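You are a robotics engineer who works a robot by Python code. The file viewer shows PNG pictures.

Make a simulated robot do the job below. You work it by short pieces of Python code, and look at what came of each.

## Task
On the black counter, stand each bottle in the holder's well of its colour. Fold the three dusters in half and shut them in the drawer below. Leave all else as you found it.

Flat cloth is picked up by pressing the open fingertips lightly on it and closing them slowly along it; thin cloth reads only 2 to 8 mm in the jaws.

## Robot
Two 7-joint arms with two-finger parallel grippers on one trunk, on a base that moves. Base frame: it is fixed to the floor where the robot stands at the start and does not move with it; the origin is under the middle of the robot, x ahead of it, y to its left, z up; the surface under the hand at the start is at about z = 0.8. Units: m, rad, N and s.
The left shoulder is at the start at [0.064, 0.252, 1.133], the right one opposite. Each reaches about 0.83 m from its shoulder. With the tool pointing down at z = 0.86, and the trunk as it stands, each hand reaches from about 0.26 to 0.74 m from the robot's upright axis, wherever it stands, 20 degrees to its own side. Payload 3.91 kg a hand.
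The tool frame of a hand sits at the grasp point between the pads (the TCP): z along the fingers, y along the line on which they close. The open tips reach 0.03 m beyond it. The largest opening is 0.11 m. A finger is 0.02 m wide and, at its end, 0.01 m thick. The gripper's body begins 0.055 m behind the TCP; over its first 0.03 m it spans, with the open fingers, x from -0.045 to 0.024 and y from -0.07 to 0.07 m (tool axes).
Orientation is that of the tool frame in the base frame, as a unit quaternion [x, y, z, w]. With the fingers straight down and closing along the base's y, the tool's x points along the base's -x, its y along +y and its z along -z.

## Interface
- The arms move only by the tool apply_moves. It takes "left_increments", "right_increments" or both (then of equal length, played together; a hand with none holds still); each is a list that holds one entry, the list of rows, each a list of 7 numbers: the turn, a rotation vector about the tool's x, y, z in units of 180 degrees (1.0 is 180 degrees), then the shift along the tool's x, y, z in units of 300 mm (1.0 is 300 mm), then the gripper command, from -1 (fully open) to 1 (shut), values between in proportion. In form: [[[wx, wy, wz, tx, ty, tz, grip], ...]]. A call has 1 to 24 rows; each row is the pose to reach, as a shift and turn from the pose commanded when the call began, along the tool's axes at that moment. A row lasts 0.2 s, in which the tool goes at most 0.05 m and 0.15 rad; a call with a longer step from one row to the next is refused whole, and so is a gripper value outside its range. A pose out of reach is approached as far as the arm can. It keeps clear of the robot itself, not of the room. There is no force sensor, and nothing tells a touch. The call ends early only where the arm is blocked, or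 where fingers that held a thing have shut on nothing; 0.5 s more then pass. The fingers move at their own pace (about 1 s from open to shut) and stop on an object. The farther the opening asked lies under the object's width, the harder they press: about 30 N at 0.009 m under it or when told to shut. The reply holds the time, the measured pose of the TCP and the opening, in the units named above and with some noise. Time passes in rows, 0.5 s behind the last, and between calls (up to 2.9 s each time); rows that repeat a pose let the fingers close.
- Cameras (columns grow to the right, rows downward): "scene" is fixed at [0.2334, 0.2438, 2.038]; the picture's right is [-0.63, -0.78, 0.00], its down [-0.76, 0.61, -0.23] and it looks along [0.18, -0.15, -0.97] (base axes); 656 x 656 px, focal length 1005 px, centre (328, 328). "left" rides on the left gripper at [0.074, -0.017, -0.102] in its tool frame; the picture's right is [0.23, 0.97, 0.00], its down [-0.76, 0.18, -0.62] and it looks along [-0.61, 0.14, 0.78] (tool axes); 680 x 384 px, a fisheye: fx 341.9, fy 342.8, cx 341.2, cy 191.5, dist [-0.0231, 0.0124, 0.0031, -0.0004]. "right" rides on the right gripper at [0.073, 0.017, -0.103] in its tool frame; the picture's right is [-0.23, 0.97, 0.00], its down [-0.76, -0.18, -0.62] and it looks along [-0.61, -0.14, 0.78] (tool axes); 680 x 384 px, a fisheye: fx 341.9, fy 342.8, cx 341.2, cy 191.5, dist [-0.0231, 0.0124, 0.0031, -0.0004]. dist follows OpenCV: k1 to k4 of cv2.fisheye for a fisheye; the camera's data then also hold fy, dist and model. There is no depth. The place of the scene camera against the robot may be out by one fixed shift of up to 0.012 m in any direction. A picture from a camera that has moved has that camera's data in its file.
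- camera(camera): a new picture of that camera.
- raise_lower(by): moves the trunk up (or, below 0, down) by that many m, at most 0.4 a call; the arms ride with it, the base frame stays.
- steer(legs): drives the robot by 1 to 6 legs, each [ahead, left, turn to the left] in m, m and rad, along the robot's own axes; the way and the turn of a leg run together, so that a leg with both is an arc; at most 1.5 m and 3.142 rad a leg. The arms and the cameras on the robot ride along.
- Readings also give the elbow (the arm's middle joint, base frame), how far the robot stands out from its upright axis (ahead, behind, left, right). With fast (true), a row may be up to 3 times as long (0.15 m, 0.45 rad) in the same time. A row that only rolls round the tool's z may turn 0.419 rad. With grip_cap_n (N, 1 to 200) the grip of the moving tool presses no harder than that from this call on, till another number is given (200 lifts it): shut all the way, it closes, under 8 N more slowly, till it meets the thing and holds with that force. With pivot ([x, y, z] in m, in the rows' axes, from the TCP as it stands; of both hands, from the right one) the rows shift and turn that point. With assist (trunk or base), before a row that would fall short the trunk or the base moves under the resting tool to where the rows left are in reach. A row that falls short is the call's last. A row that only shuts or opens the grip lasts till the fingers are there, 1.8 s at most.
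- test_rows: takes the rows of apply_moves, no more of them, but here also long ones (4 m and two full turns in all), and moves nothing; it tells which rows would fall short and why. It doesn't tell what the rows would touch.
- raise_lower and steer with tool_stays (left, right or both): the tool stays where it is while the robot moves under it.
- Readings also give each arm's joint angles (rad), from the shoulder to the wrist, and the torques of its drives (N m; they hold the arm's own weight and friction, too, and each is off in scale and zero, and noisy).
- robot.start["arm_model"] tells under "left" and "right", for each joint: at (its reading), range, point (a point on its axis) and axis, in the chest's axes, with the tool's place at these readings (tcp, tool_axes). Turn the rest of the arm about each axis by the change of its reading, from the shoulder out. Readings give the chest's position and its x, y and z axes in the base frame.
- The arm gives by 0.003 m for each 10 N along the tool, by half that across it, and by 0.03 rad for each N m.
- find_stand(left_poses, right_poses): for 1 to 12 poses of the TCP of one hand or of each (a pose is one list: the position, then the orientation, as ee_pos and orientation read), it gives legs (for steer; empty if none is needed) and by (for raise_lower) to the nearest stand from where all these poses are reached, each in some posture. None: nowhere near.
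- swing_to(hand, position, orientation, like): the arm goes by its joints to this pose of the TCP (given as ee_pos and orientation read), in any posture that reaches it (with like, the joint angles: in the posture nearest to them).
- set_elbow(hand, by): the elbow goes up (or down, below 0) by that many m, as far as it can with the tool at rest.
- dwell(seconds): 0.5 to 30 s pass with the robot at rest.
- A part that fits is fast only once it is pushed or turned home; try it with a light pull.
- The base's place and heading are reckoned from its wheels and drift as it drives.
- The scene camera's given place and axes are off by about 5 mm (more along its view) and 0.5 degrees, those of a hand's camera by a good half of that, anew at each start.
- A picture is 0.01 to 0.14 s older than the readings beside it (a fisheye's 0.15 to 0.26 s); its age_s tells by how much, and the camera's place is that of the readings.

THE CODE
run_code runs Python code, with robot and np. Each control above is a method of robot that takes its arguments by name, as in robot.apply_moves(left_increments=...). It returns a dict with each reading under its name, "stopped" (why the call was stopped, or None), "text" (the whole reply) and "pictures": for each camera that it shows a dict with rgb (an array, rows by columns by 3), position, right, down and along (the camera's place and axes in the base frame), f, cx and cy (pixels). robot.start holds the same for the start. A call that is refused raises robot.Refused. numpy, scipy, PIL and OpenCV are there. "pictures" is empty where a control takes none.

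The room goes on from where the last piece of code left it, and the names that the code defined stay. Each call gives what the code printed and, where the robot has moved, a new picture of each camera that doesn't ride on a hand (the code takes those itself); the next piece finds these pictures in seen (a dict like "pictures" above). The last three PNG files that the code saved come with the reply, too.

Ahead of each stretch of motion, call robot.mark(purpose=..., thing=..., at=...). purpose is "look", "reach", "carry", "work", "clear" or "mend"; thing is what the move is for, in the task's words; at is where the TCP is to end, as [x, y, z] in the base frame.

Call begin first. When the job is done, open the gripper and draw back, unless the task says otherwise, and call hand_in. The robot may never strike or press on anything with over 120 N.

Request:
begin()

```text
The code runs in /workdir/runs/start0.
t: 0.0
left_ee_pos: [0.5009, -0.0337, 0.9508]
left_orientation: [-0.003, 1.0, -0.001, -0.003]
left_grip_width: 0.11
left_joint angles: [1.946, 0.098, -1.417, 1.431, -1.681, 1.698, -1.815]
left_joint torques: [18.04, -1.07, 8.28, 0.68, -0.09, -0.07, 0.06]
left_elbow: [0.3971, 0.2548, 1.1051]
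right_ee_pos: [0.269, -0.4032, 0.8884]
right_orientation: [0.003, 1.0, 0.0, 0.004]
right_grip_width: 0.11
right_joint angles: [-0.204, 1.155, 0.621, 2.503, 1.295, -1.765, 0.654]
right_joint torques: [2.23, 9.38, 5.53, 2.25, 0.0, 0.09, 0.07]
right_elbow: [0.0088, -0.5629, 1.026]
trunk travel left (down, up): [-0.397, 0.117]
robot x, y, heading: [0.0005, 0.0038, -0.005]
stands out: [0.54, 0.29, 0.32, 0.64]
chest position: [0.0465, -0.0, 1.1424]
chest axes: [[0.8904, 0.0, -0.4552], [0.0, 1.0, 0.0], [0.4552, 0.0, 0.8904]]
at 0 s; pictures: scene
```

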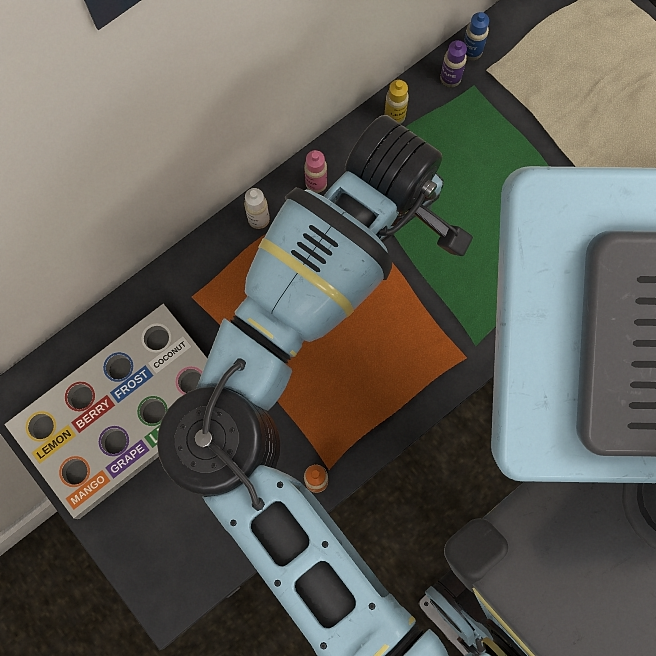

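```python
from PIL import Image
print(robot.start.keys())
print(robot.start['arm_model'])
def save(p,name,scale=1):
    im=Image.fromarray(p['rgb'].astype(np.uint8))
    if scale!=1: im=im.resize((int(im.width*scale),int(im.height*scale)),Image.LANCZOS)
    im.save(name)
L=robot.camera(camera='left');R=robot.camera(camera='right');S=robot.camera(camera='scene')
print(L['text'])
for k,v in L['pictures']['left'].items():
    if k!='rgb': print(k,v)
for k,v in S['pictures']['scene'].items():
    if k!='rgb': print(k,v)
save(L['pictures']['left'],'l.png',2);save(R['pictures']['right'],'r.png',2);save(S['pictures']['scene'],'s.png',2)
```

```text
dict_keys(['stopped', 'text', 't', 'left_ee_pos', 'left_orientation', 'left_grip_width', 'left_joint angles', 'left_joint torques', 'left_elbow', 'right_ee_pos', 'right_orientation', 'right_grip_width', 'right_joint angles', 'right_joint torques', 'right_elbow', 'trunk travel left (down, up)', 'robot x, y, heading', 'stands out', 'chest position', 'chest axes', 'pictures', 'arm_model'])
{'left': {'at': [1.94534, 0.09721, -1.41791, 1.43117, -1.68145, 1.69838, -1.81549], 'range': [[-1.15192, 2.96706], [-0.40143, 2.56563], [-2.56563, 2.56563], [0.03491, 2.51327], [-2.86234, 2.86234], [-2.00713, 2.00713], [-3.00197, 3.00197]], 'point': [[0.02, 0.182, 0.0], [0.02, 0.252, 0.0], [0.1125, 0.2617, 0.0363], [0.3293, 0.2548, 0.1265], [0.3726, 0.1673, 0.1587], [0.4065, -0.0333, 0.2059], [0.4312, -0.0334, 0.1568]], 'axis': [[0.0, -1.0, 0.0], [-0.3658, 0.0, 0.9307], [-0.9263, -0.097, -0.3641], [0.3753, -0.1515, -0.9144], [-0.1622, 0.9606, -0.2257], [0.8656, 0.2484, 0.4348], [-0.4492, 0.0016, 0.8934]], 'slides': [False, False, False, False, False, False, False], 'tcp': [0.4919, -0.0336, 0.0361], 'tool_axes': [[-0.8934, -0.0063, -0.4492], [-0.0049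, 1.0, -0.0043], [0.4492, -0.0016, -0.8934]]}, 'right': {'at': [-0.20368, 1.15488, 0.62186, 2.50263, 1.29486, -1.7647, 0.65485], 'range': [[-1.15192, 2.96706], [-0.40143, 2.56563], [-2.56563, 2.56563], [0.03491, 2.51327], [-2.86234, 2.86234], [-2.00713, 2.00713], [-3.00197, 3.00197]], 'point': [[0.02, -0.182, 0.0], [0.02, -0.252, 0.0], [0.0118, -0.3433, -0.0395], [0.0199, -0.5635, -0.121], [0.0997, -0.5271, -0.0673], [0.2259, -0.4031, 0.0436], [0.2513, -0.4031, -0.0052]], 'axis': [[0.0, -1.0, 0.0], [-0.9793, 0.0, 0.2022], [-0.0817, -0.9147, -0.3957], [-0.4202, -0.3284, 0.8459], [0.6046, 0.5938, 0.5309], [0.5366, -0.7962, 0.2795], [0.4611, -0.0007, -0.8873]], 'slides': [False, False, False, False, False, False, False], 'tcp': [0.3136, -0.4032, -0.125], 'tool_axes': [[-0.8873, 0.005, -0.4611], [0.0048, 1.0, 0.0017], [0.4611, -0.0007, -0.8873]]}}
taken
position [ 0.4279 -0.0509  1.0536]
right [-2.343e-01  9.722e-01  9.000e-04]
down [0.7655 0.1839 0.6166]
along [ 0.5992  0.1452 -0.7872]
f 341.9
cx 341.2
cy 191.5
fy 342.8
dist [-0.0231  0.0124  0.0031 -0.0004]
model fisheye
age_s 0.197
position [0.2334 0.2438 2.038 ]
right [-0.6252 -0.7805  0.    ]
down [-0.7587  0.6077 -0.2348]
along [ 0.1832 -0.1468 -0.9721]
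f 1004.6
cx 328.0
cy 328.0
age_s 0.103
at 0 s; pictures: l.png, r.png, s.png
```

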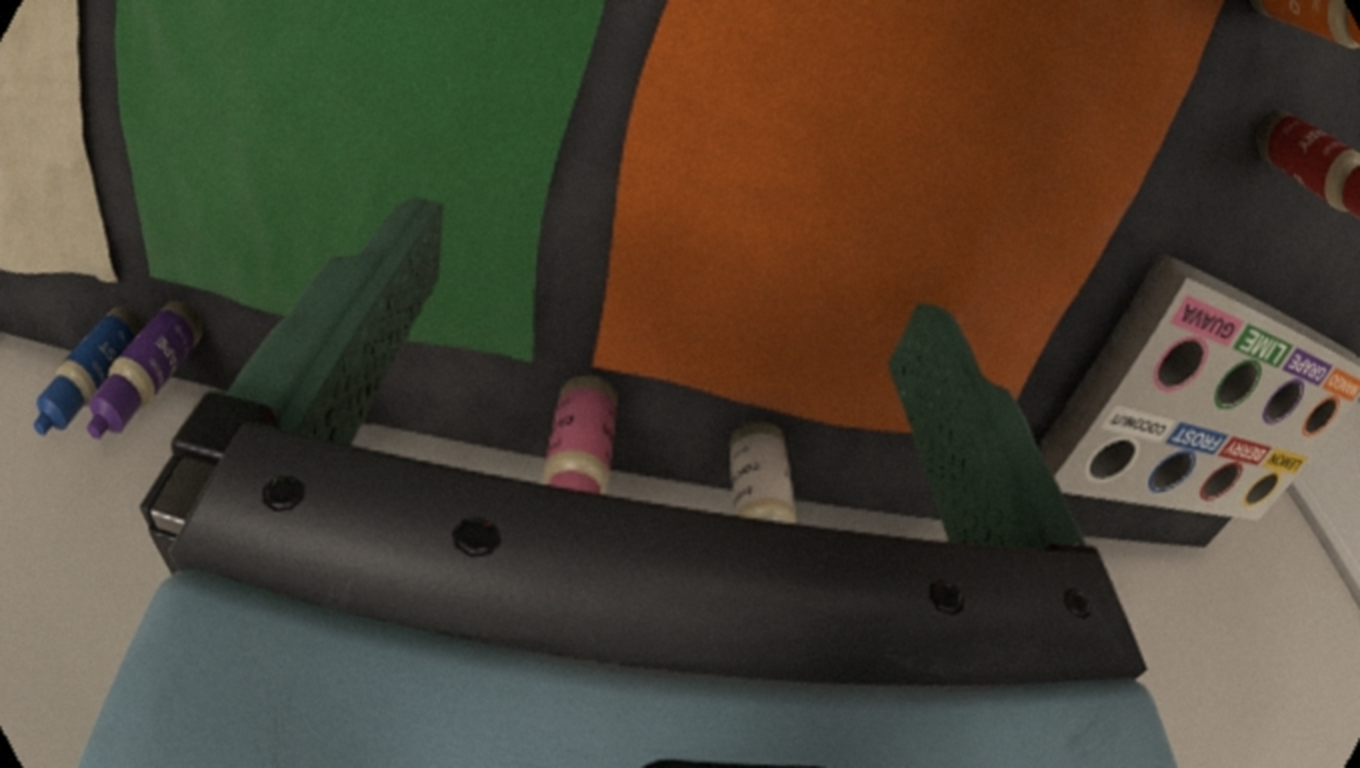

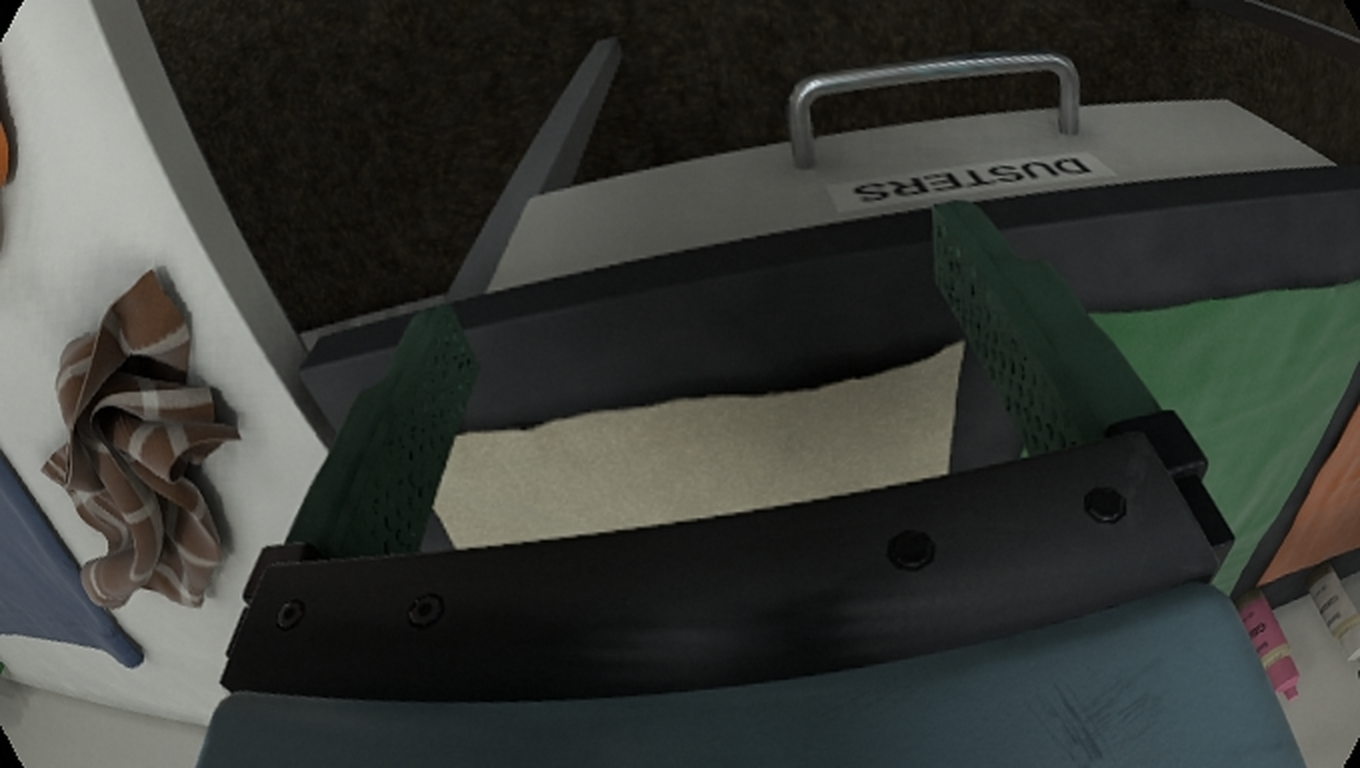

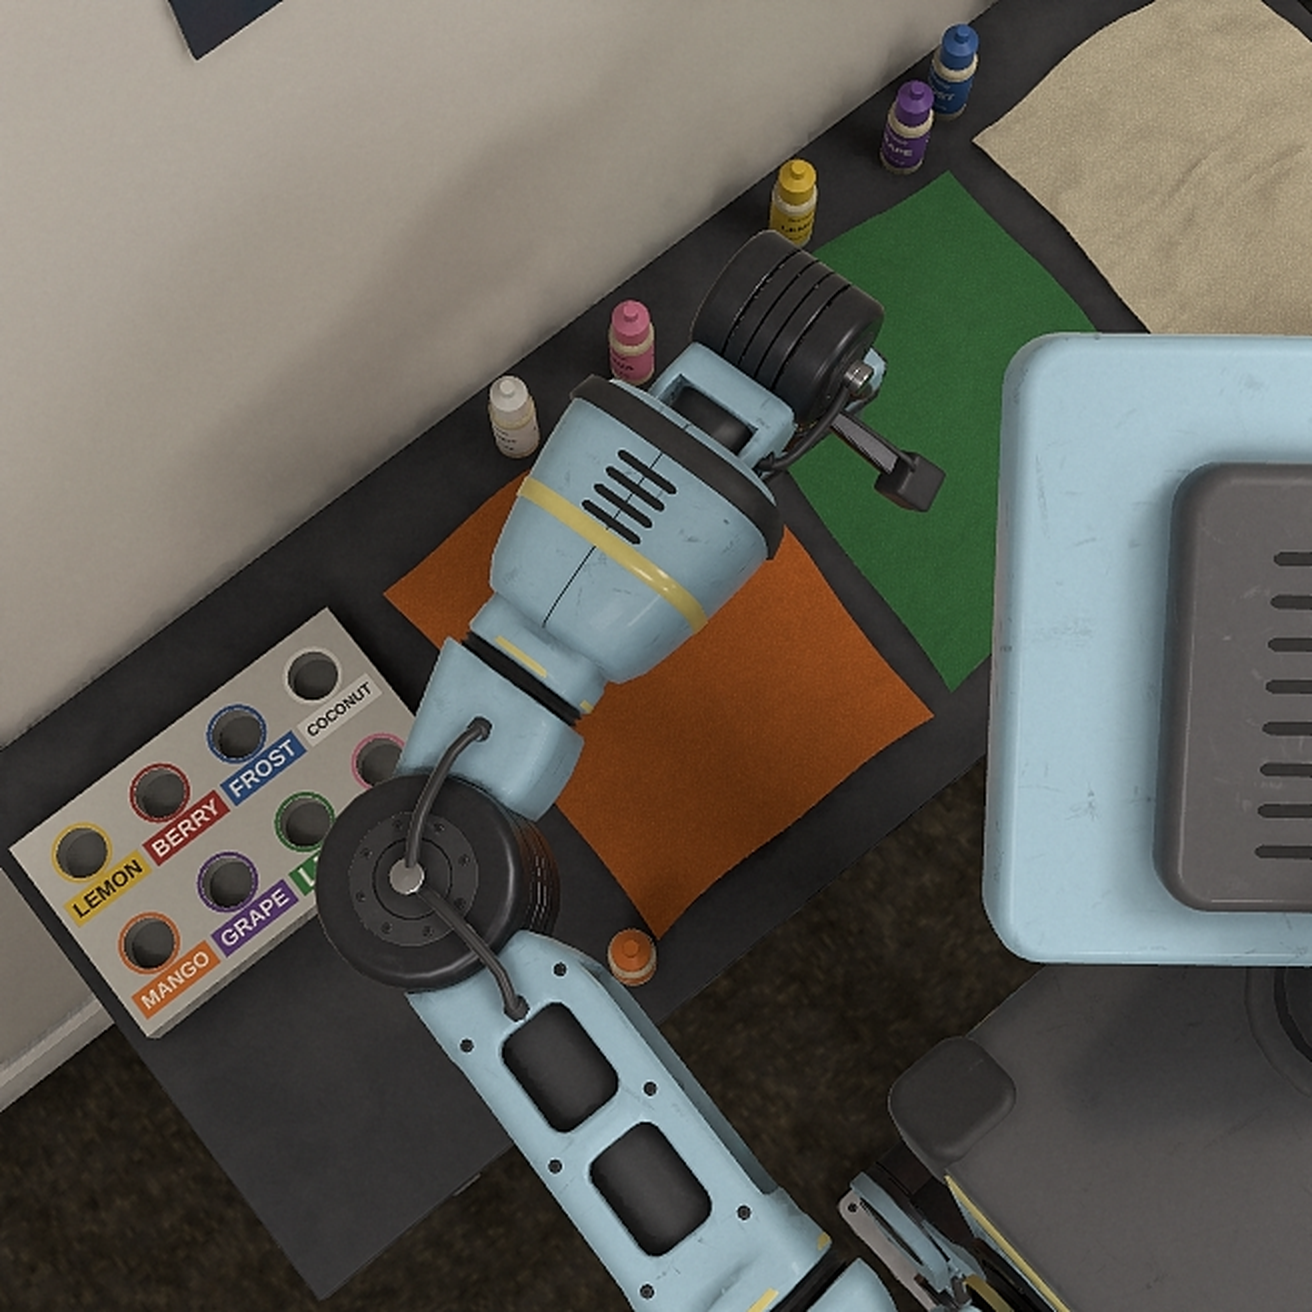

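```python
import cv2
from scipy.spatial.transform import Rotation as Rot
def ray(p,u,v):
    r,d,a=[np.array(p[k],float) for k in('right','down','along')]
    if p.get('model')=='fisheye':
        K=np.array([[p['f'],0,p['cx']],[0,p['fy'],p['cy']],[0,0,1]]);k=np.array(p['dist'])
        x=(u-p['cx'])/p['f'];y=(v-p['cy'])/p['fy'];td=np.hypot(x,y);t=td
        for _ in range(20):
            t=td/(1+k[0]*t**2+k[1]*t**4+k[2]*t**6+k[3]*t**8)
        s=np.sin(t)/max(td,1e-9)
        w=r*x*s+d*y*s+a*np.cos(t)
    else:
        w=r*(u-p['cx'])/p['f']+d*(v-p['cy'])/p['f']+a
    return w/np.linalg.norm(w)
def hit(p,u,v,z):
    w=ray(p,u,v);o=np.array(p['position'],float);return o+w*(z-o[2])/w[2]
def proj(p,P):
    P=np.asarray(P,float);q=P-np.array(p['position'])
    x=q@np.array(p['right']);y=q@np.array(p['down']);z=q@np.array(p['along'])
    if p.get('model')=='fisheye':
        k=p['dist'];r=np.hypot(x,y);t=np.arctan2(r,z);td=t*(1+k[0]*t**2+k[1]*t**4+k[2]*t**6+k[3]*t**8)
        s=td/np.maximum(r,1e-9)
        return np.stack([p['cx']+p['f']*x*s,p['cy']+p['fy']*y*s],-1)
    return np.stack([p['cx']+p['f']*x/z,p['cy']+p['f']*y/z],-1)
def tri(obs):
    A=np.zeros((3,3));b=np.zeros(3)
    for p,u,v in obs:
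        w=ray(p,u,v);M=np.eye(3)-np.outer(w,w);A+=M;b+=M@np.array(p['position'])
    X=np.linalg.solve(A,b)
    return X,[float(np.linalg.norm(np.cross(X-np.array(p['position']),ray(p,u,v)))) for p,u,v in obs]
def ortho(p,z,x0,x1,y0,y1,res=0.001,name=None,grid=0.05,gain=1.0):
    # up = +x, left = +y
    H=int(round((x1-x0)/res));W=int(round((y1-y0)/res))
    xs=x1-np.arange(H)*res;ys=y1-np.arange(W)*res
    P=np.stack([np.repeat(xs[:,None],W,1),np.repeat(ys[None,:],H,0),np.full((H,W),z)],-1)
    uv=proj(p,P).astype(np.float32)
    im=cv2.remap(p['rgb'].astype(np.uint8),uv[...,0],uv[...,1],cv2.INTER_CUBIC)
    im=np.clip(im.astype(float)*gain,0,255).astype(np.uint8)
    if grid:
        ov=im.copy()
        for x in np.arange(np.ceil(x0/grid)*grid,x1,grid):
            r=int(round((x1-x)/res));cv2.line(ov,(0,r),(W,r),(0,255,255),1);cv2.putText(im,'%.2f'%x,(2,r-2),0,0.4,(255,255,0),1)
        for y in np.arange(np.ceil(y0/grid)*grid,y1,grid):
            c=int(round((y1-y)/res));cv2.line(ov,(c,0),(c,H),(0,255,255),1);cv2.putText(im,'%.2f'%y,(c+2,12),0,0.4,(255,255,0),1)
        m=(ov[...,0]==0)&(ov[...,1]==255)&(ov[...,2]==255)
        im[m]=(0.7*im[m]+0.3*np.array([0,255,255])).astype(np.uint8)
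    if name: Image.fromarray(im).save(name)
    return im
def crop(p,u0,v0,u1,v1,scale,name,gain=1.0):
    a=np.clip(p['rgb'][v0:v1,u0:u1].astype(float)*gain,0,255).astype(np.uint8)
    im=cv2.resize(a,None,fx=scale,fy=scale,interpolation=cv2.INTER_CUBIC)
    Image.fromarray(im).save(name)
l0=L['pictures']['left'];r0=R['pictures']['right'];s0=S['pictures']['scene']
ortho(s0,0.8,0.2,0.8,-0.65,0.7,name='s.png')
ortho(l0,0.8,0.2,0.8,-0.65,0.7,name='l.png',gain=1.3)
ortho(r0,0.8,0.0,0.8,-1.1,0.25,name='r.png',gain=1.3)
# triangulate cloth corners
print('orange far right', tri([(l0,594/2,365/2),(r0,1258/2,586/2)]))
print('beige far left',tri([(l0,117/2,282/2),(s0,973/2,139/2)]))
print('green far right',tri([(l0,150/2,277/2),(s0,948/2,171/2)]))
print('coconut well',tri([(l0,1112/2,459/2),(s0,313/2,676/2)]))
print('mango well',tri([(l0,1322/2,414/2),(s0,149/2,942/2)]))
print('lemon well',tri([(l0,1262/2,488/2),(s0,82/2,852/2)]))
print('blue top',tri([(l0,40/2,430/2),(s0,960/2,34/2)]))
print('purple top',tri([(l0,95/2,434/2),(s0,916/2,90/2)]))
print('pink top',tri([(r0,1293/2,697/2),(s0,630/2,311/2)]))
```

```text
orange far right (array([ 0.62014805, -0.04863765,  0.80496945]), [0.003587837412402261, 0.0035878374124022087])
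beige far left (array([ 0.62065664, -0.3308344 ,  0.79756596]), [0.008506203417880859, 0.008506203417880874])
green far right (array([ 0.61237112, -0.30115701,  0.79916715]), [0.008394112585737438, 0.008394112585737325])
coconut well (array([0.58986643, 0.23256952, 0.8275431 ]), [0.005785796640353349, 0.005785796640353385])
mango well (array([0.52125925, 0.40817446, 0.82468833]), [0.006616758566631751, 0.0066167585666316135])
lemon well (array([0.59108704, 0.40779965, 0.82404568]), [0.0064750601974215526, 0.0064750601974217035])
blue top (array([ 0.65286761, -0.33026803,  0.88734652]), [0.007843462193533044, 0.007843462193533096])
purple top (array([ 0.63934991, -0.28090775,  0.88950168]), [0.008307817379892666, 0.00830781737989259])
pink top (array([ 0.63127027, -0.05549243,  0.89414448]), [0.004234876194937438, 0.004234876194937488])
at 0 s; pictures: s.png, l.png, r.png
```

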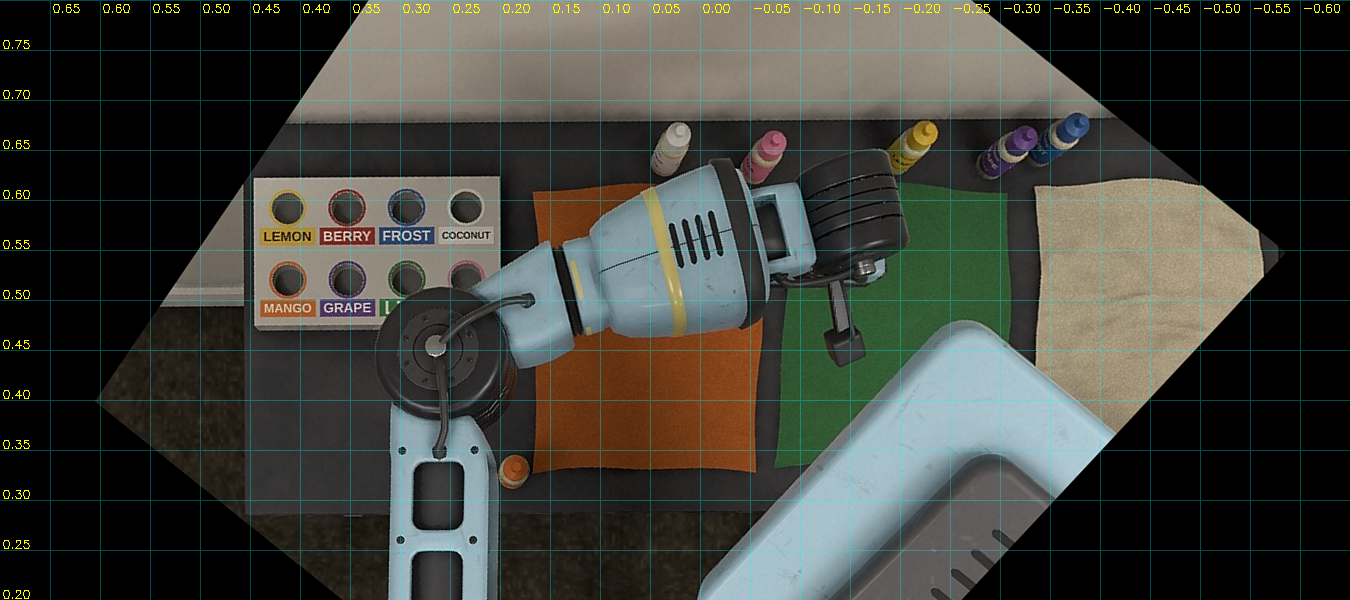

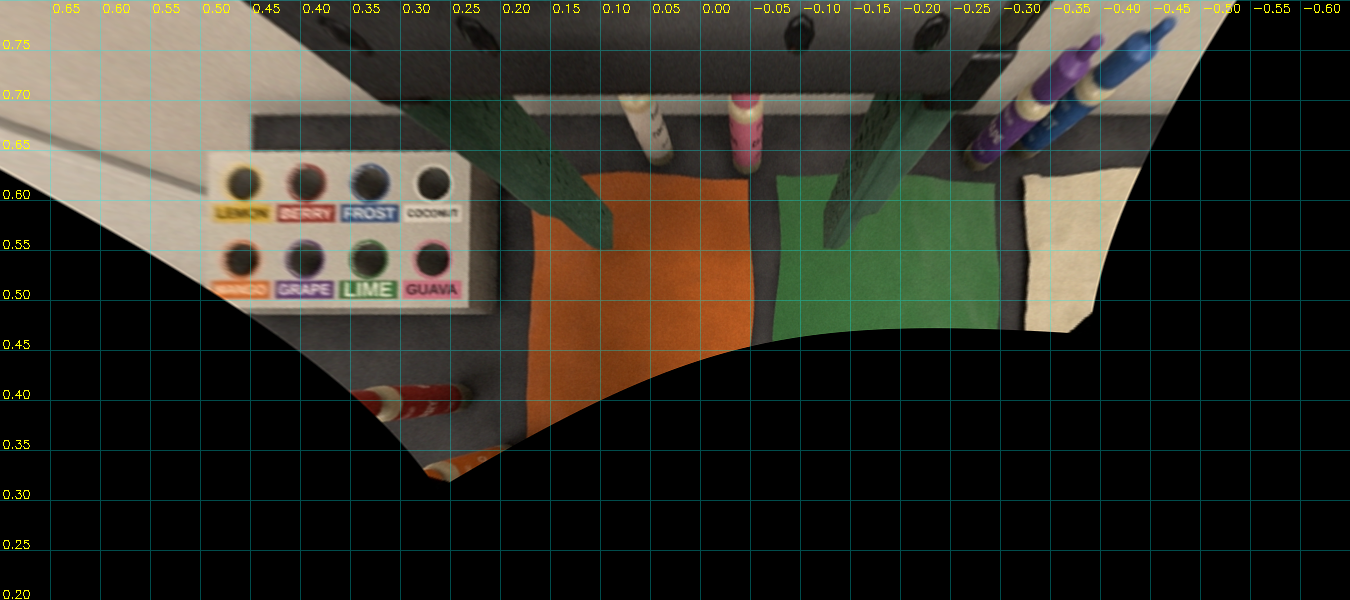

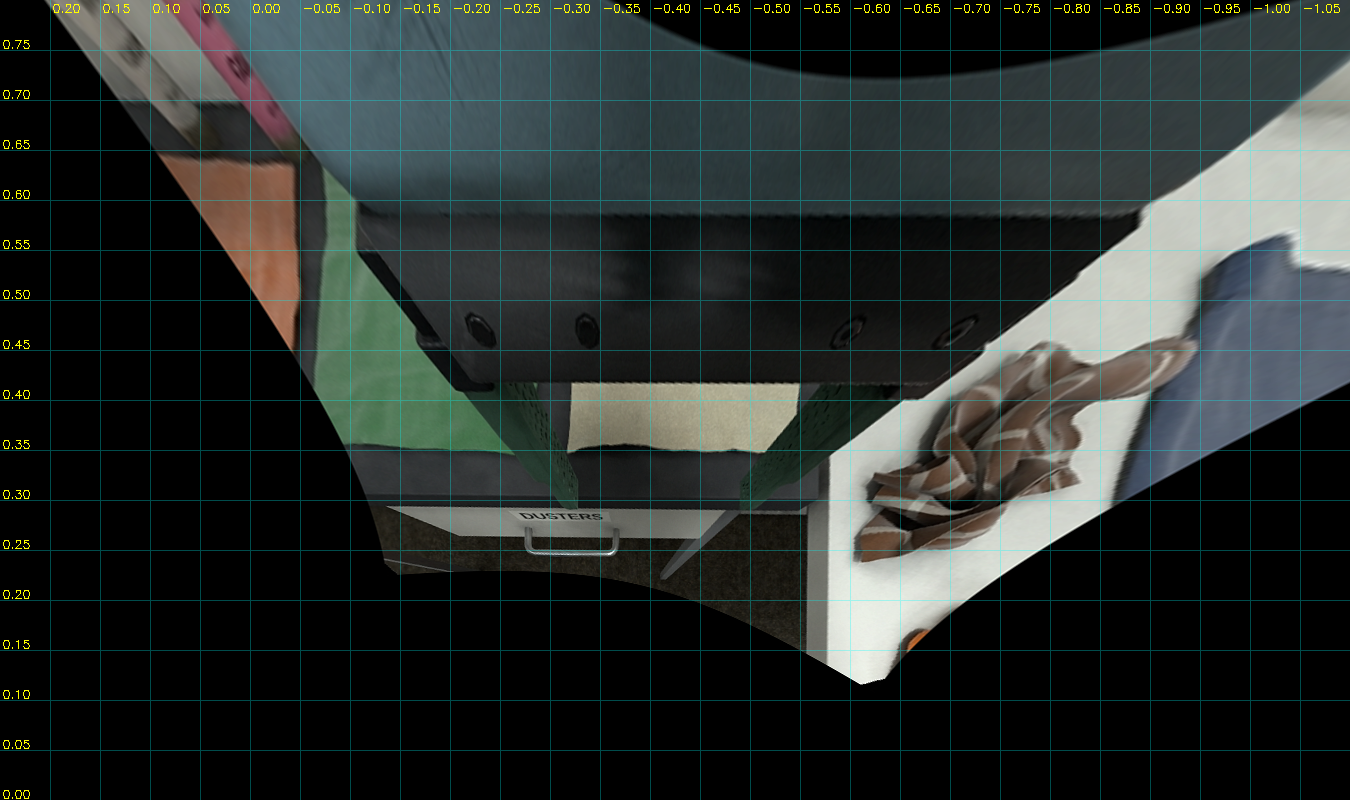

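```python
def plane_view(p,O,ex,ey,w,h,res,name=None,gain=1.0,grid=0.01,lab=None):
    # image of plane: O is top-left; ex right; ey down
    W=int(w/res);H=int(h/res)
    P=O+np.arange(W)[None,:,None]*res*np.array(ex)+np.arange(H)[:,None,None]*res*np.array(ey)
    uv=proj(p,P).astype(np.float32)
    im=cv2.remap(p['rgb'].astype(np.uint8),uv[...,0],uv[...,1],cv2.INTER_CUBIC)
    im=np.clip(im.astype(float)*gain,0,255).astype(np.uint8)
    if grid:
        n=grid/res
        for i in np.arange(0,W,n): c=int(round(i));im[:,min(c,W-1)]=0.75*im[:,min(c,W-1)]+0.25*np.array([0,255,255])
        for i in np.arange(0,H,n): c=int(round(i));im[min(c,H-1)]=0.75*im[min(c,H-1)]+0.25*np.array([0,255,255])
    if name: Image.fromarray(im).save(name)
    return im
Rl=Rot.from_quat(robot.start['left_orientation']).as_matrix();pl=np.array(robot.start['left_ee_pos'])
plane_view(l0,pl+Rl@np.array([0.01,-0.1,-0.07]),Rl[:,1],Rl[:,2],0.2,0.12,0.0002,'a.png',gain=1.6)
# drawer front on plane x=0.305
plane_view(r0,np.array([0.305,0.0,0.85]),[0,-1,0],[0,0,-1],0.65,0.35,0.0005,'b.png',gain=1.4,grid=0.05)
# bottles at plane x=0.645
plane_view(l0,np.array([0.645,0.1,0.92]),[0,-1,0],[0,0,-1],0.5,0.14,0.0003333,'c.png',gain=1.4,grid=0.01)
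def Rt(tilt=0,yaw=0,roll=0):
    # fingers down; tilt>0 points the fingers ahead; yaw about base z
    return Rot.from_euler('z',yaw,degrees=True)*Rot.from_euler('y',-tilt,degrees=True)*Rot.from_euler('x',roll,degrees=True)*Rot.from_quat([0,1,0,0])
print(Rt(30).as_matrix())
def pose(p,R): return [float(x) for x in p]+[float(x) for x in R.as_quat()]
ps=[pose([0.65,-0.33,0.87],Rt(30)),pose([0.65,-0.33,0.95],Rt(30)),pose([0.59,0.41,0.87],Rt(30)),pose([0.52,0.41,0.95],Rt(30)),pose([0.33,0.19,0.87],Rt(0))]
print(robot.find_stand(left_poses=ps))
ps=[pose([0.65,-0.33,0.87],Rt(30,-25)),pose([0.65,-0.33,0.95],Rt(30,-25))]
print(robot.find_stand(left_poses=ps))
```

```text
[[-0.8660254  0.         0.5      ]
 [ 0.         1.         0.       ]
 [-0.5        0.        -0.8660254]]
{'stopped': None, 'text': 'legs: [[0.225, -0.225, 0.0]]\nby: 0.1', 'legs': [[0.225, -0.225, 0.0]], 'by': 0.1, 'pictures': {}}
{'stopped': None, 'text': 'legs: [[0.225, -0.15, 0.0]]\nby: 0.0', 'legs': [[0.225, -0.15, 0.0]], 'by': 0.0, 'pictures': {}}
at 0 s; pictures: scene, a.png, b.png, c.png
```

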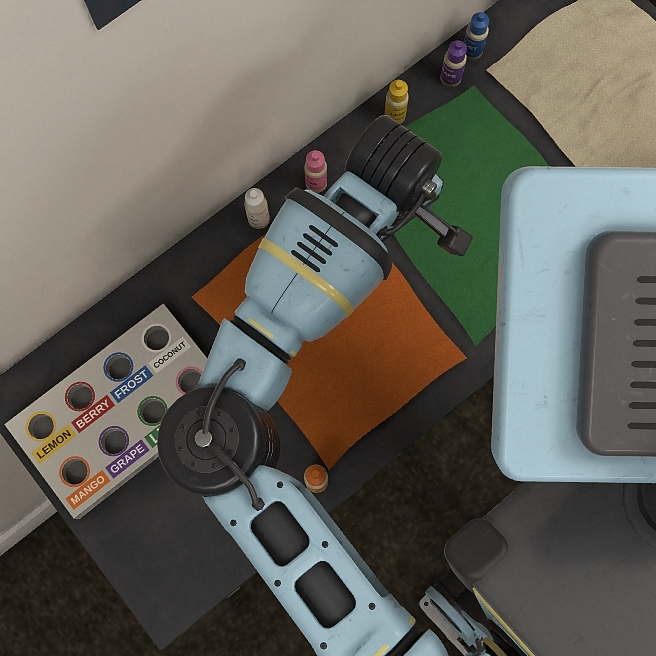

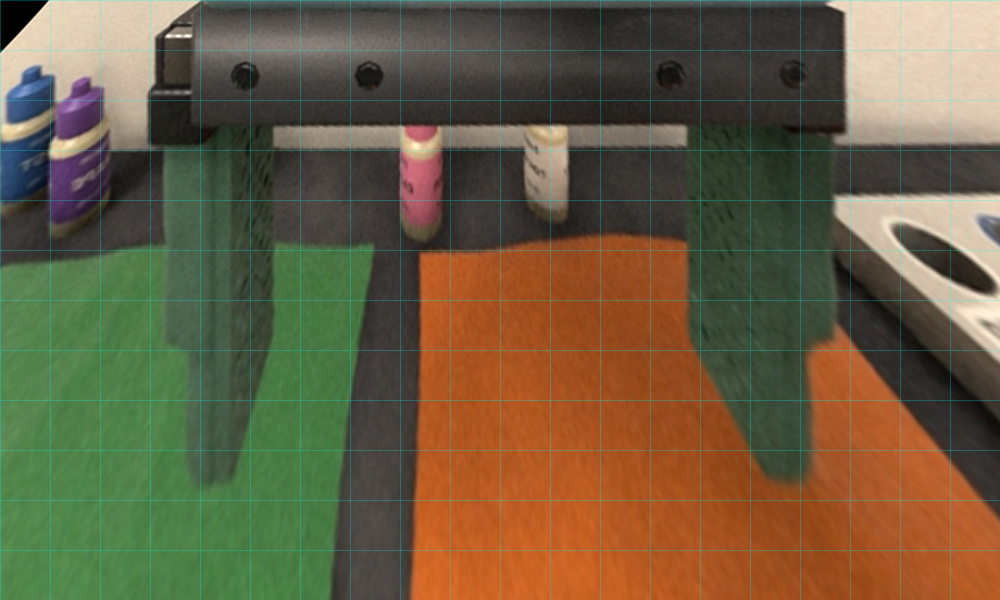

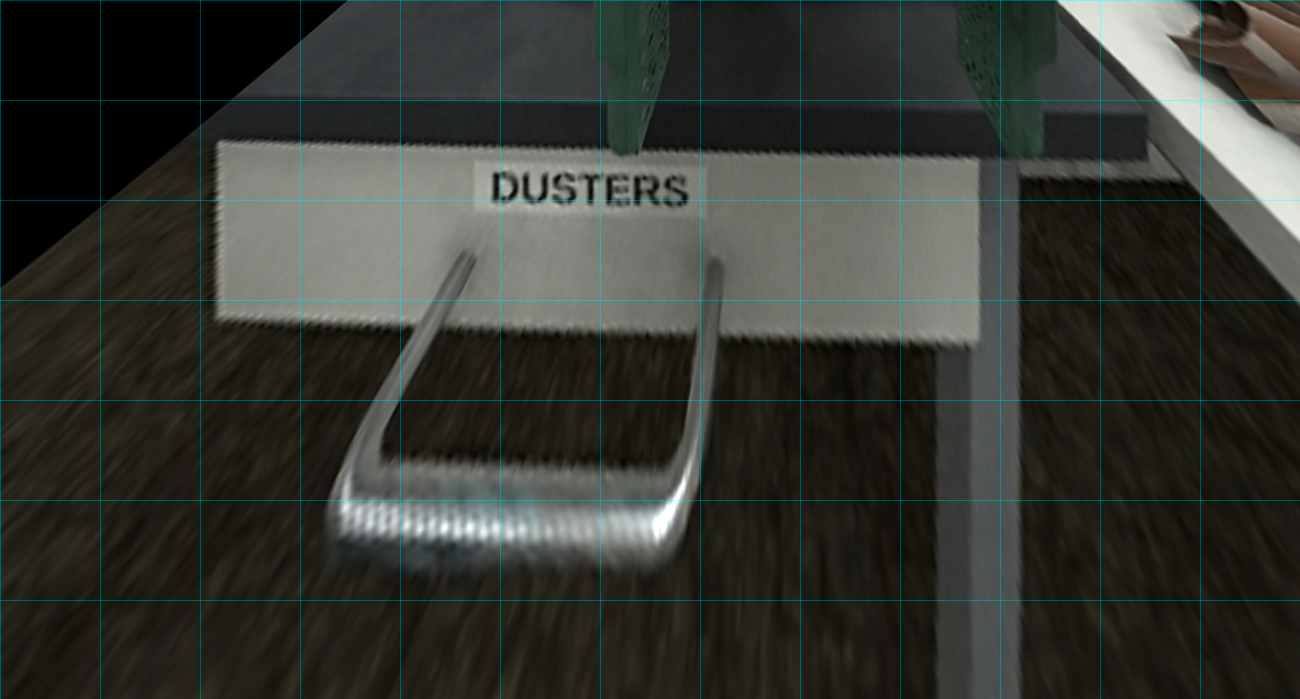

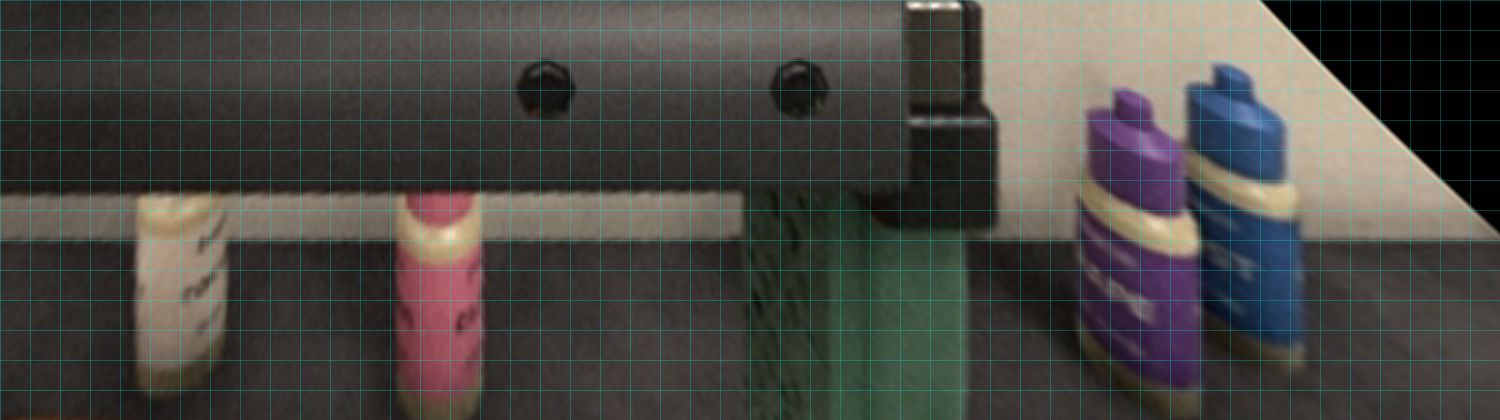

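```python
for z in (0.15,0.25,0.35):
    print(z,hit(s0,444,547,z).round(3),hit(s0,478,519,z).round(3),hit(s0,520,484,z).round(3),hit(s0,470,587,z).round(3))
for z in (1.4,1.5,1.6):
    print('head',z,hit(s0,505,170,z).round(3),hit(s0,494,478,z).round(3))
AM=robot.start['arm_model']
def fk(hand,q,chest_p,chest_R,allpts=False):
    m=AM[hand];T=np.eye(4);pts=[]
    for i in range(7):
        a=np.array(m['axis'][i]);a=a/np.linalg.norm(a);p=np.array(m['point'][i])
        pts.append(T[:3,:3]@p+T[:3,3])
        Rr=Rot.from_rotvec(a*(q[i]-m['at'][i])).as_matrix()
        Ti=np.eye(4);Ti[:3,:3]=Rr;Ti[:3,3]=p-Rr@p;T=T@Ti
    tcp=T[:3,:3]@np.array(m['tcp'])+T[:3,3];Rr=T[:3,:3]@np.array(m['tool_axes']).T
    out=(chest_p+chest_R@tcp,chest_R@Rr)
    if allpts: return out+([chest_p+chest_R@x for x in pts],)
    return out
cp=np.array(robot.start['chest position']);cR=np.array(robot.start['chest axes']).T
print(fk('left',robot.start['left_joint angles'],cp,cR,True))
print(fk('right',robot.start['right_joint angles'],cp,cR))
ortho(s0,0.3,-0.1,0.6,-0.3,0.6,name='a.png',gain=1.5)
crop(r0,0,0,340,384,3,'b.png',1.3)
crop(r0,500,0,680,120,5,'c.png',2.5)
```

```text
0.15 [0.133 0.051 0.15 ] [ 0.132 -0.031  0.15 ] [ 0.132 -0.134  0.15 ] [0.049 0.06  0.15 ]
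0.25 [0.138 0.061 0.25 ] [ 0.138 -0.016  0.25 ] [ 0.137 -0.114  0.25 ] [0.059 0.07  0.25 ]
0.35 [0.144 0.072 0.35 ] [ 0.143 -0.002  0.35 ] [ 0.143 -0.094  0.35 ] [0.069 0.08  0.35 ]
head 1.4 [ 0.365 -0.015  1.4  ] [0.212 0.127 1.4  ]
head 1.5 [0.344 0.025 1.5  ] [0.216 0.145 1.5  ]
head 1.6 [0.323 0.066 1.6  ] [0.219 0.163 1.6  ]
(array([ 0.50128687, -0.03343979,  0.95118681]), array([[-0.99995131, -0.00779669, -0.00632062],
       [-0.00776876,  0.99998669, -0.00289618],
       [ 0.00633299, -0.00288758, -0.99995881]]), [array([0.064308, 0.182   , 1.133296]), array([0.064308, 0.252   , 1.133296]), array([0.16319254, 0.2617785 , 1.12357754]), array([0.39730994, 0.25506818, 1.10538512]), array([0.45060633, 0.16763098, 1.11445522]), array([ 0.50246606, -0.03289344,  1.14125074]), array([ 0.50212992, -0.03306468,  1.0862887 ])])
(array([ 0.26850999, -0.40302132,  0.8881362 ]), array([[-9.99959124e-01,  3.47504370e-03,  5.35790765e-03],
       [ 3.42854752e-03,  1.00000673e+00, -6.39916983e-04],
       [-5.35663686e-03, -6.26214430e-04, -9.99952535e-01]]))
at 0 s; pictures: a.png, b.png, c.png
```

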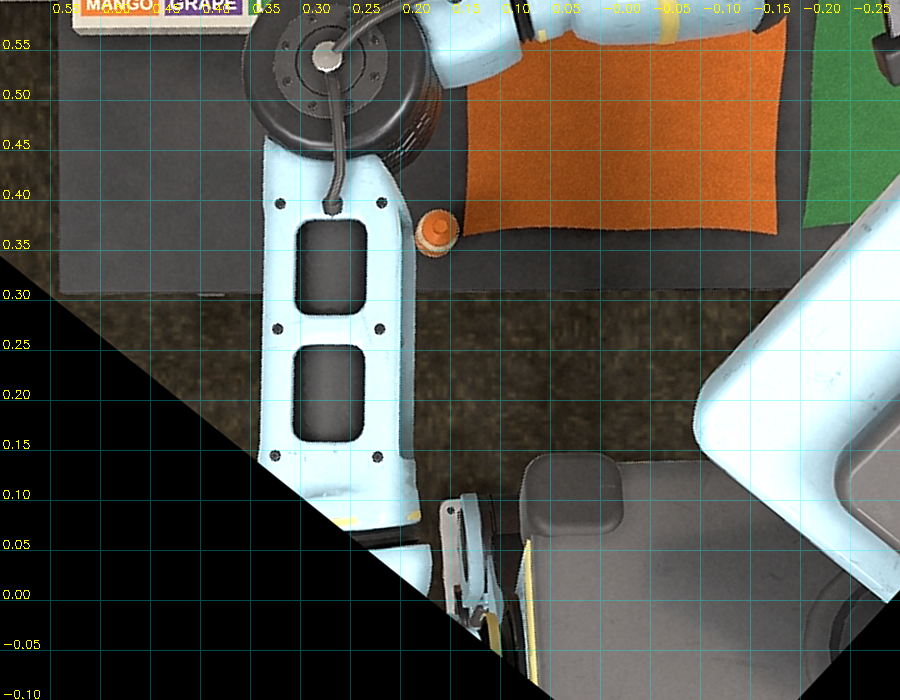

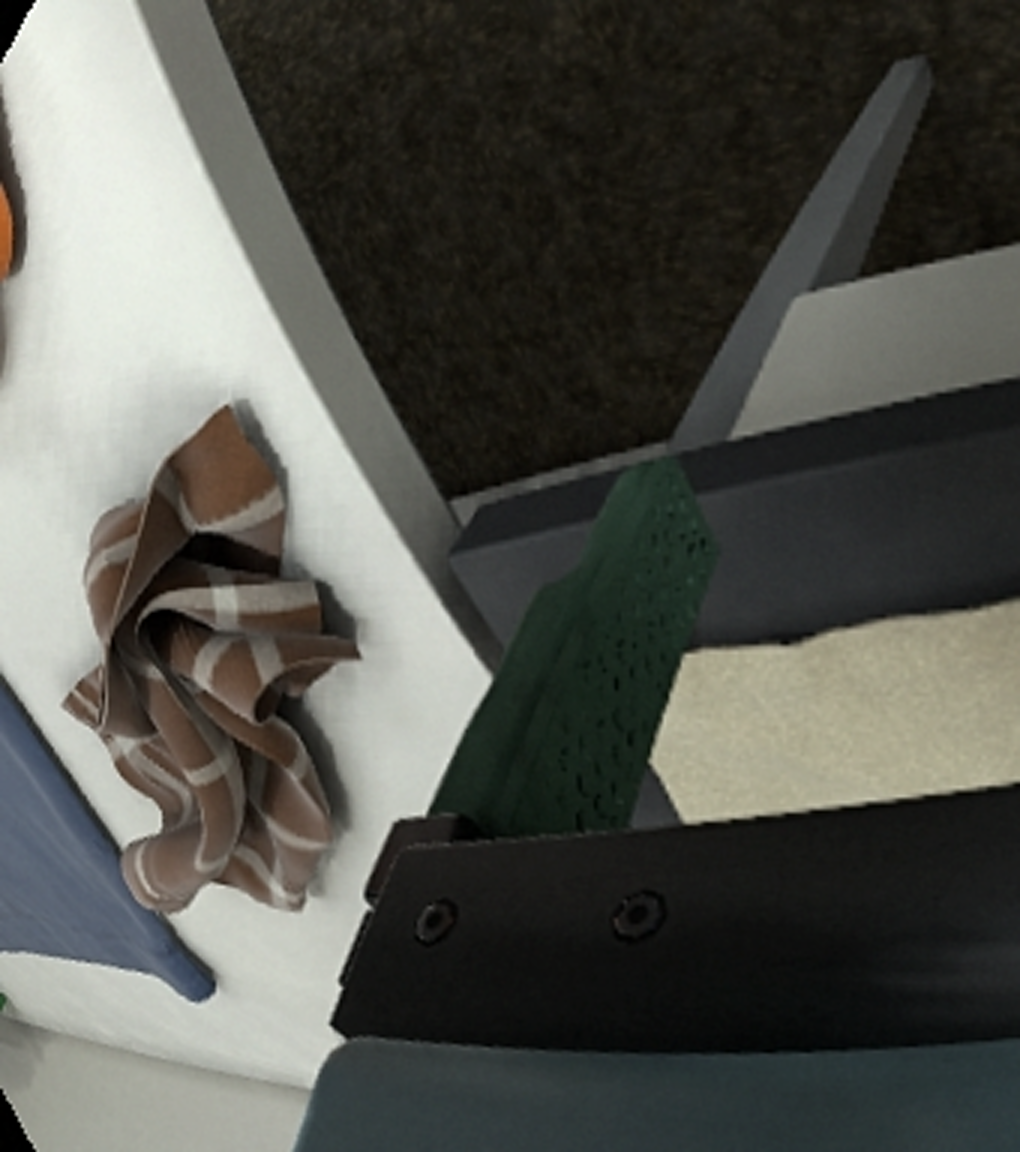

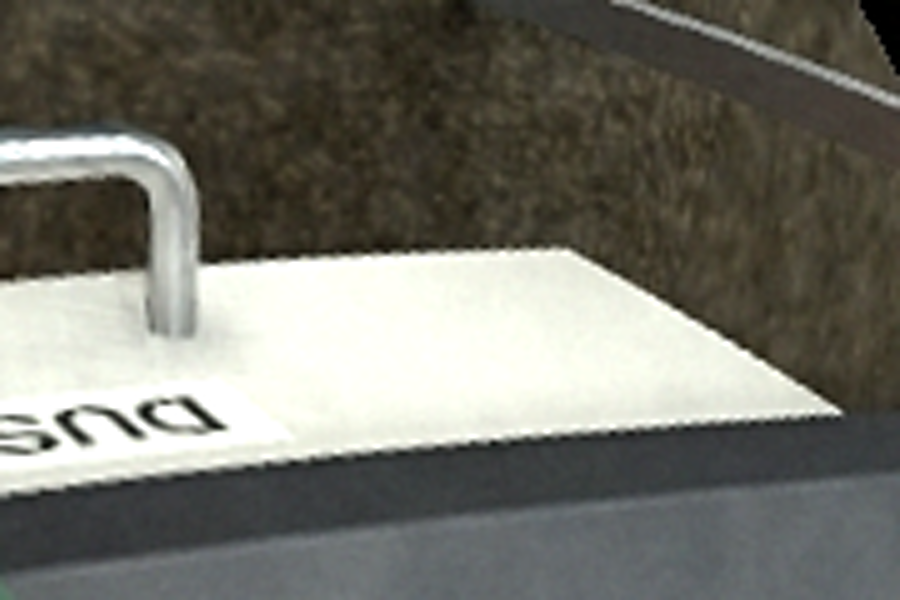

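```python
from scipy.spatial.transform import Slerp
ST=dict(robot.start)
GR={'left':0.11,'right':0.11}
def upd(r):
    for k,v in r.items():
        if k not in('pictures',): ST[k]=v
    return r
def cur(h): return np.array(ST[h+'_ee_pos'],float),Rot.from_quat(ST[h+'_orientation'])
def g_of(w): return float(np.clip(1-2*w/0.11,-1,1))
def dense(p0,R0,w0,wps,n=60):
    # wps: (pos,rot,width,blend); corners rounded by quadratic Bezier
    P=[np.array(p0,float)]+[np.array(w[0],float) for w in wps]
    Rs=Rot.from_quat([R0.as_quat()]+[w[1].as_quat() for w in wps]);W=[w0]+[w[2] for w in wps]
    B=[0]+[(w[3] if len(w)>3 else 0.03) for w in wps];B[-1]=0
    K=len(wps);u=np.linspace(0,K,K*n+1);sl=Slerp(np.arange(K+1),Rs)
    Ln=[max(np.linalg.norm(P[i+1]-P[i]),1e-6) for i in range(K)]
    pos=np.stack([np.interp(u,np.arange(K+1),np.array(P)[:,j]) for j in range(3)],-1)
    for i in range(1,K):
        if B[i]<=0: continue
        a=min(B[i]/Ln[i-1],0.5);b=min(B[i]/Ln[i],0.5)
        A=P[i]+(P[i-1]-P[i])*a;C=P[i]+(P[i+1]-P[i])*b
        m=(u>=i-a)&(u<=i+b);uu=u[m]
        t=np.where(uu<=i,0.5*(uu-(i-a))/a,0.5+0.5*(uu-i)/b)[:,None]
        pos[m]=(1-t)**2*A+2*t*(1-t)*P[i]+t**2*C
    return pos,sl(u),np.interp(u,np.arange(K+1),W)
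def plan(paths,v=0.046,wv=0.135,acc=0.014,vend=0.006,v0=0.008,starts=None):
    D={}
    for h,wps in paths.items():
        p0,R0=(starts[h] if starts else cur(h))
        D[h]=dense(p0,R0,GR[h],wps)
    ds=np.max([np.maximum(np.linalg.norm(np.diff(d[0],axis=0),axis=1),(d[1][:-1].inv()*d[1][1:]).magnitude()*v/wv) for d in D.values()],axis=0)+1e-7
    s=np.r_[0,np.cumsum(ds)];Ltot=s[-1]
    vel=np.minimum(v,np.minimum(np.sqrt(v0**2+2*acc*s),np.sqrt(vend**2+2*acc*(Ltot-s))))
    t=np.r_[0,np.cumsum(ds/(0.5*(vel[1:]+vel[:-1])))]
    N=max(int(np.ceil(t[-1])),1);idx=np.interp(np.arange(1,N+1)*t[-1]/N,t,np.arange(len(t)))
    out={}
    for h,(pos,Rs,W) in D.items():
        k=np.arange(len(W));sl=Slerp(k,Rs)
        out[h]=[(np.array([np.interp(i,k,pos[:,j]) for j in range(3)]),sl(min(i,k[-1])),float(np.interp(i,k,W))) for i in idx]
    return out
def rows_of(seq,p0,R0):
    return [[float(x) for x in np.r_[(R0.inv()*R).as_rotvec()/np.pi,R0.inv().apply(p-p0)/0.3,g_of(w)]] for p,R,w in seq]
def show():
    for h in('left','right'):
        p,R=cur(h);print(h,p.round(4),'z',R.as_matrix()[:,2].round(3),'y',R.as_matrix()[:,1].round(3),'w',ST[h+'_grip_width'],'q',ST[h+'_joint angles'],'elb',ST[h+'_elbow'])
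    print('t',ST['t'],'base',ST['robot x, y, heading'],'chest',ST['chest position'],'stopped',ST['stopped'])
def test(seqs):
    kw={}
    for h,seq in seqs.items():
        if len(seq)>24: seq=[seq[int(round(i))] for i in np.linspace(0,len(seq)-1,24)]
        kw[h+'_increments']=[rows_of(seq,*cur(h))]
    r=robot.test_rows(**kw);return r['text']
CMD={}
def play(seqs,use_cmd=False,**kw):
    N=len(next(iter(seqs.values())));nc=int(np.ceil(N/24));cuts=np.linspace(0,N,nc+1).round().astype(int)
    for c in range(nc):
        a={}
        for h,seq in seqs.items():
            p0,R0=CMD[h] if ((use_cmd or c>0) and h in CMD) else cur(h)
            a[h+'_increments']=[rows_of(seq[cuts[c]:cuts[c+1]],p0,R0)]
        r=upd(robot.apply_moves(**a,**kw))
        for h,seq in seqs.items():
            CMD[h]=seq[cuts[c+1]-1][:2];GR[h]=seq[cuts[c+1]-1][2]
        if r['stopped']:
            print('STOPPED',r['stopped']);print(r['text']);CMD.clear();return r
    return r
def cam(c):
    r=robot.camera(camera=c);return r['pictures'][c]
pr,Rr=cur('right')
sq=plan({'right':[([0.31,-0.39,0.965],Rt(0),0.11)]})
print(len(sq['right']),test(sq))
robot.mark(purpose='reach',thing='bottles (right hand lifted clear for the drive)',at=[0.31,-0.39,0.965])
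r=play(sq);print(r['text'])
robot.mark(purpose='reach',thing='bottles',at=[0.50,-0.23,0.95])
r=upd(robot.steer(legs=[[0.0,-0.2,0.0]]));CMD.clear();print(r['text'])
l1=cam('left');r1=cam('right');s1=cam('scene')
save(l1,'l.png',2);save(r1,'r.png',2);ortho(s1,0.8,0.2,0.8,-0.65,0.7,name='s.png')
```

```text
5 every row is in reach
t: 1.5
left_ee_pos: [0.5009, -0.0338, 0.9508]
left_orientation: [-0.003, 1.0, -0.001, -0.003]
left_grip_width: 0.11
left_joint angles: [1.946, 0.098, -1.417, 1.431, -1.681, 1.698, -1.815]
left_joint torques: [17.46, -0.36, 8.32, 0.46, 0.09, -0.21, 0.01]
left_elbow: [0.3971, 0.2548, 1.1051]
right_ee_pos: [0.3099, -0.3898, 0.9654]
right_orientation: [0.002, 1.0, -0.001, -0.002]
right_grip_width: 0.11
right_joint angles: [-0.009, 1.457, 0.62, 2.421, 1.607, -1.738, 0.799]
right_joint torques: [4.59, 10.13, 5.82, 0.22, -0.11, 0.17, 0.07]
right_elbow: [0.0772, -0.585, 1.1041]
right joints allow a turn about the tool's z of: [2.094, -3.665]
trunk travel left (down, up): [-0.397, 0.117]
robot x, y, heading: [0.0005, 0.0038, -0.005]
stands out: [0.54, 0.29, 0.32, 0.66]
chest position: [0.0466, -0.0, 1.1424]
chest axes: [[0.8904, 0.0, -0.4553], [0.0, 1.0, 0.0], [0.4553, 0.0, 0.8904]]
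t: 3.7
left_ee_pos: [0.5002, -0.2315, 0.9508]
left_orientation: [-0.004, 1.0, 0.0, -0.003]
left_grip_width: 0.11
left_joint angles: [1.946, 0.096, -1.419, 1.431, -1.681, 1.698, -1.815]
left_joint torques: [17.71, -0.3, 8.75, -0.04, -0.03, -0.1, 0.05]
left_elbow: [0.3961, 0.0579, 1.1048]
right_ee_pos: [0.3095, -0.5883, 0.9644]
right_orientation: [0.002, 1.0, 0.0, -0.002]
right_grip_width: 0.11
right_joint angles: [-0.009, 1.456, 0.62, 2.421, 1.606, -1.738, 0.798]
right_joint torques: [4.66, 10.93, 6.11, 0.02, 0.03, 0.12, 0.1]
right_elbow: [0.077, -0.7821, 1.1039]
trunk travel left (down, up): [-0.397, 0.117]
robot x, y, heading: [-0.0007, -0.1977, -0.001]
stands out: [0.54, 0.29, 0.32, 0.66]
chest position: [0.0458, -0.1989, 1.1424]
chest axes: [[0.8904, 0.0021, -0.4552], [-0.0017, 1.0, 0.0012], [0.4552, -0.0003, 0.8904]]
at 4 s; pictures: scene, l.png, r.png, s.png
```

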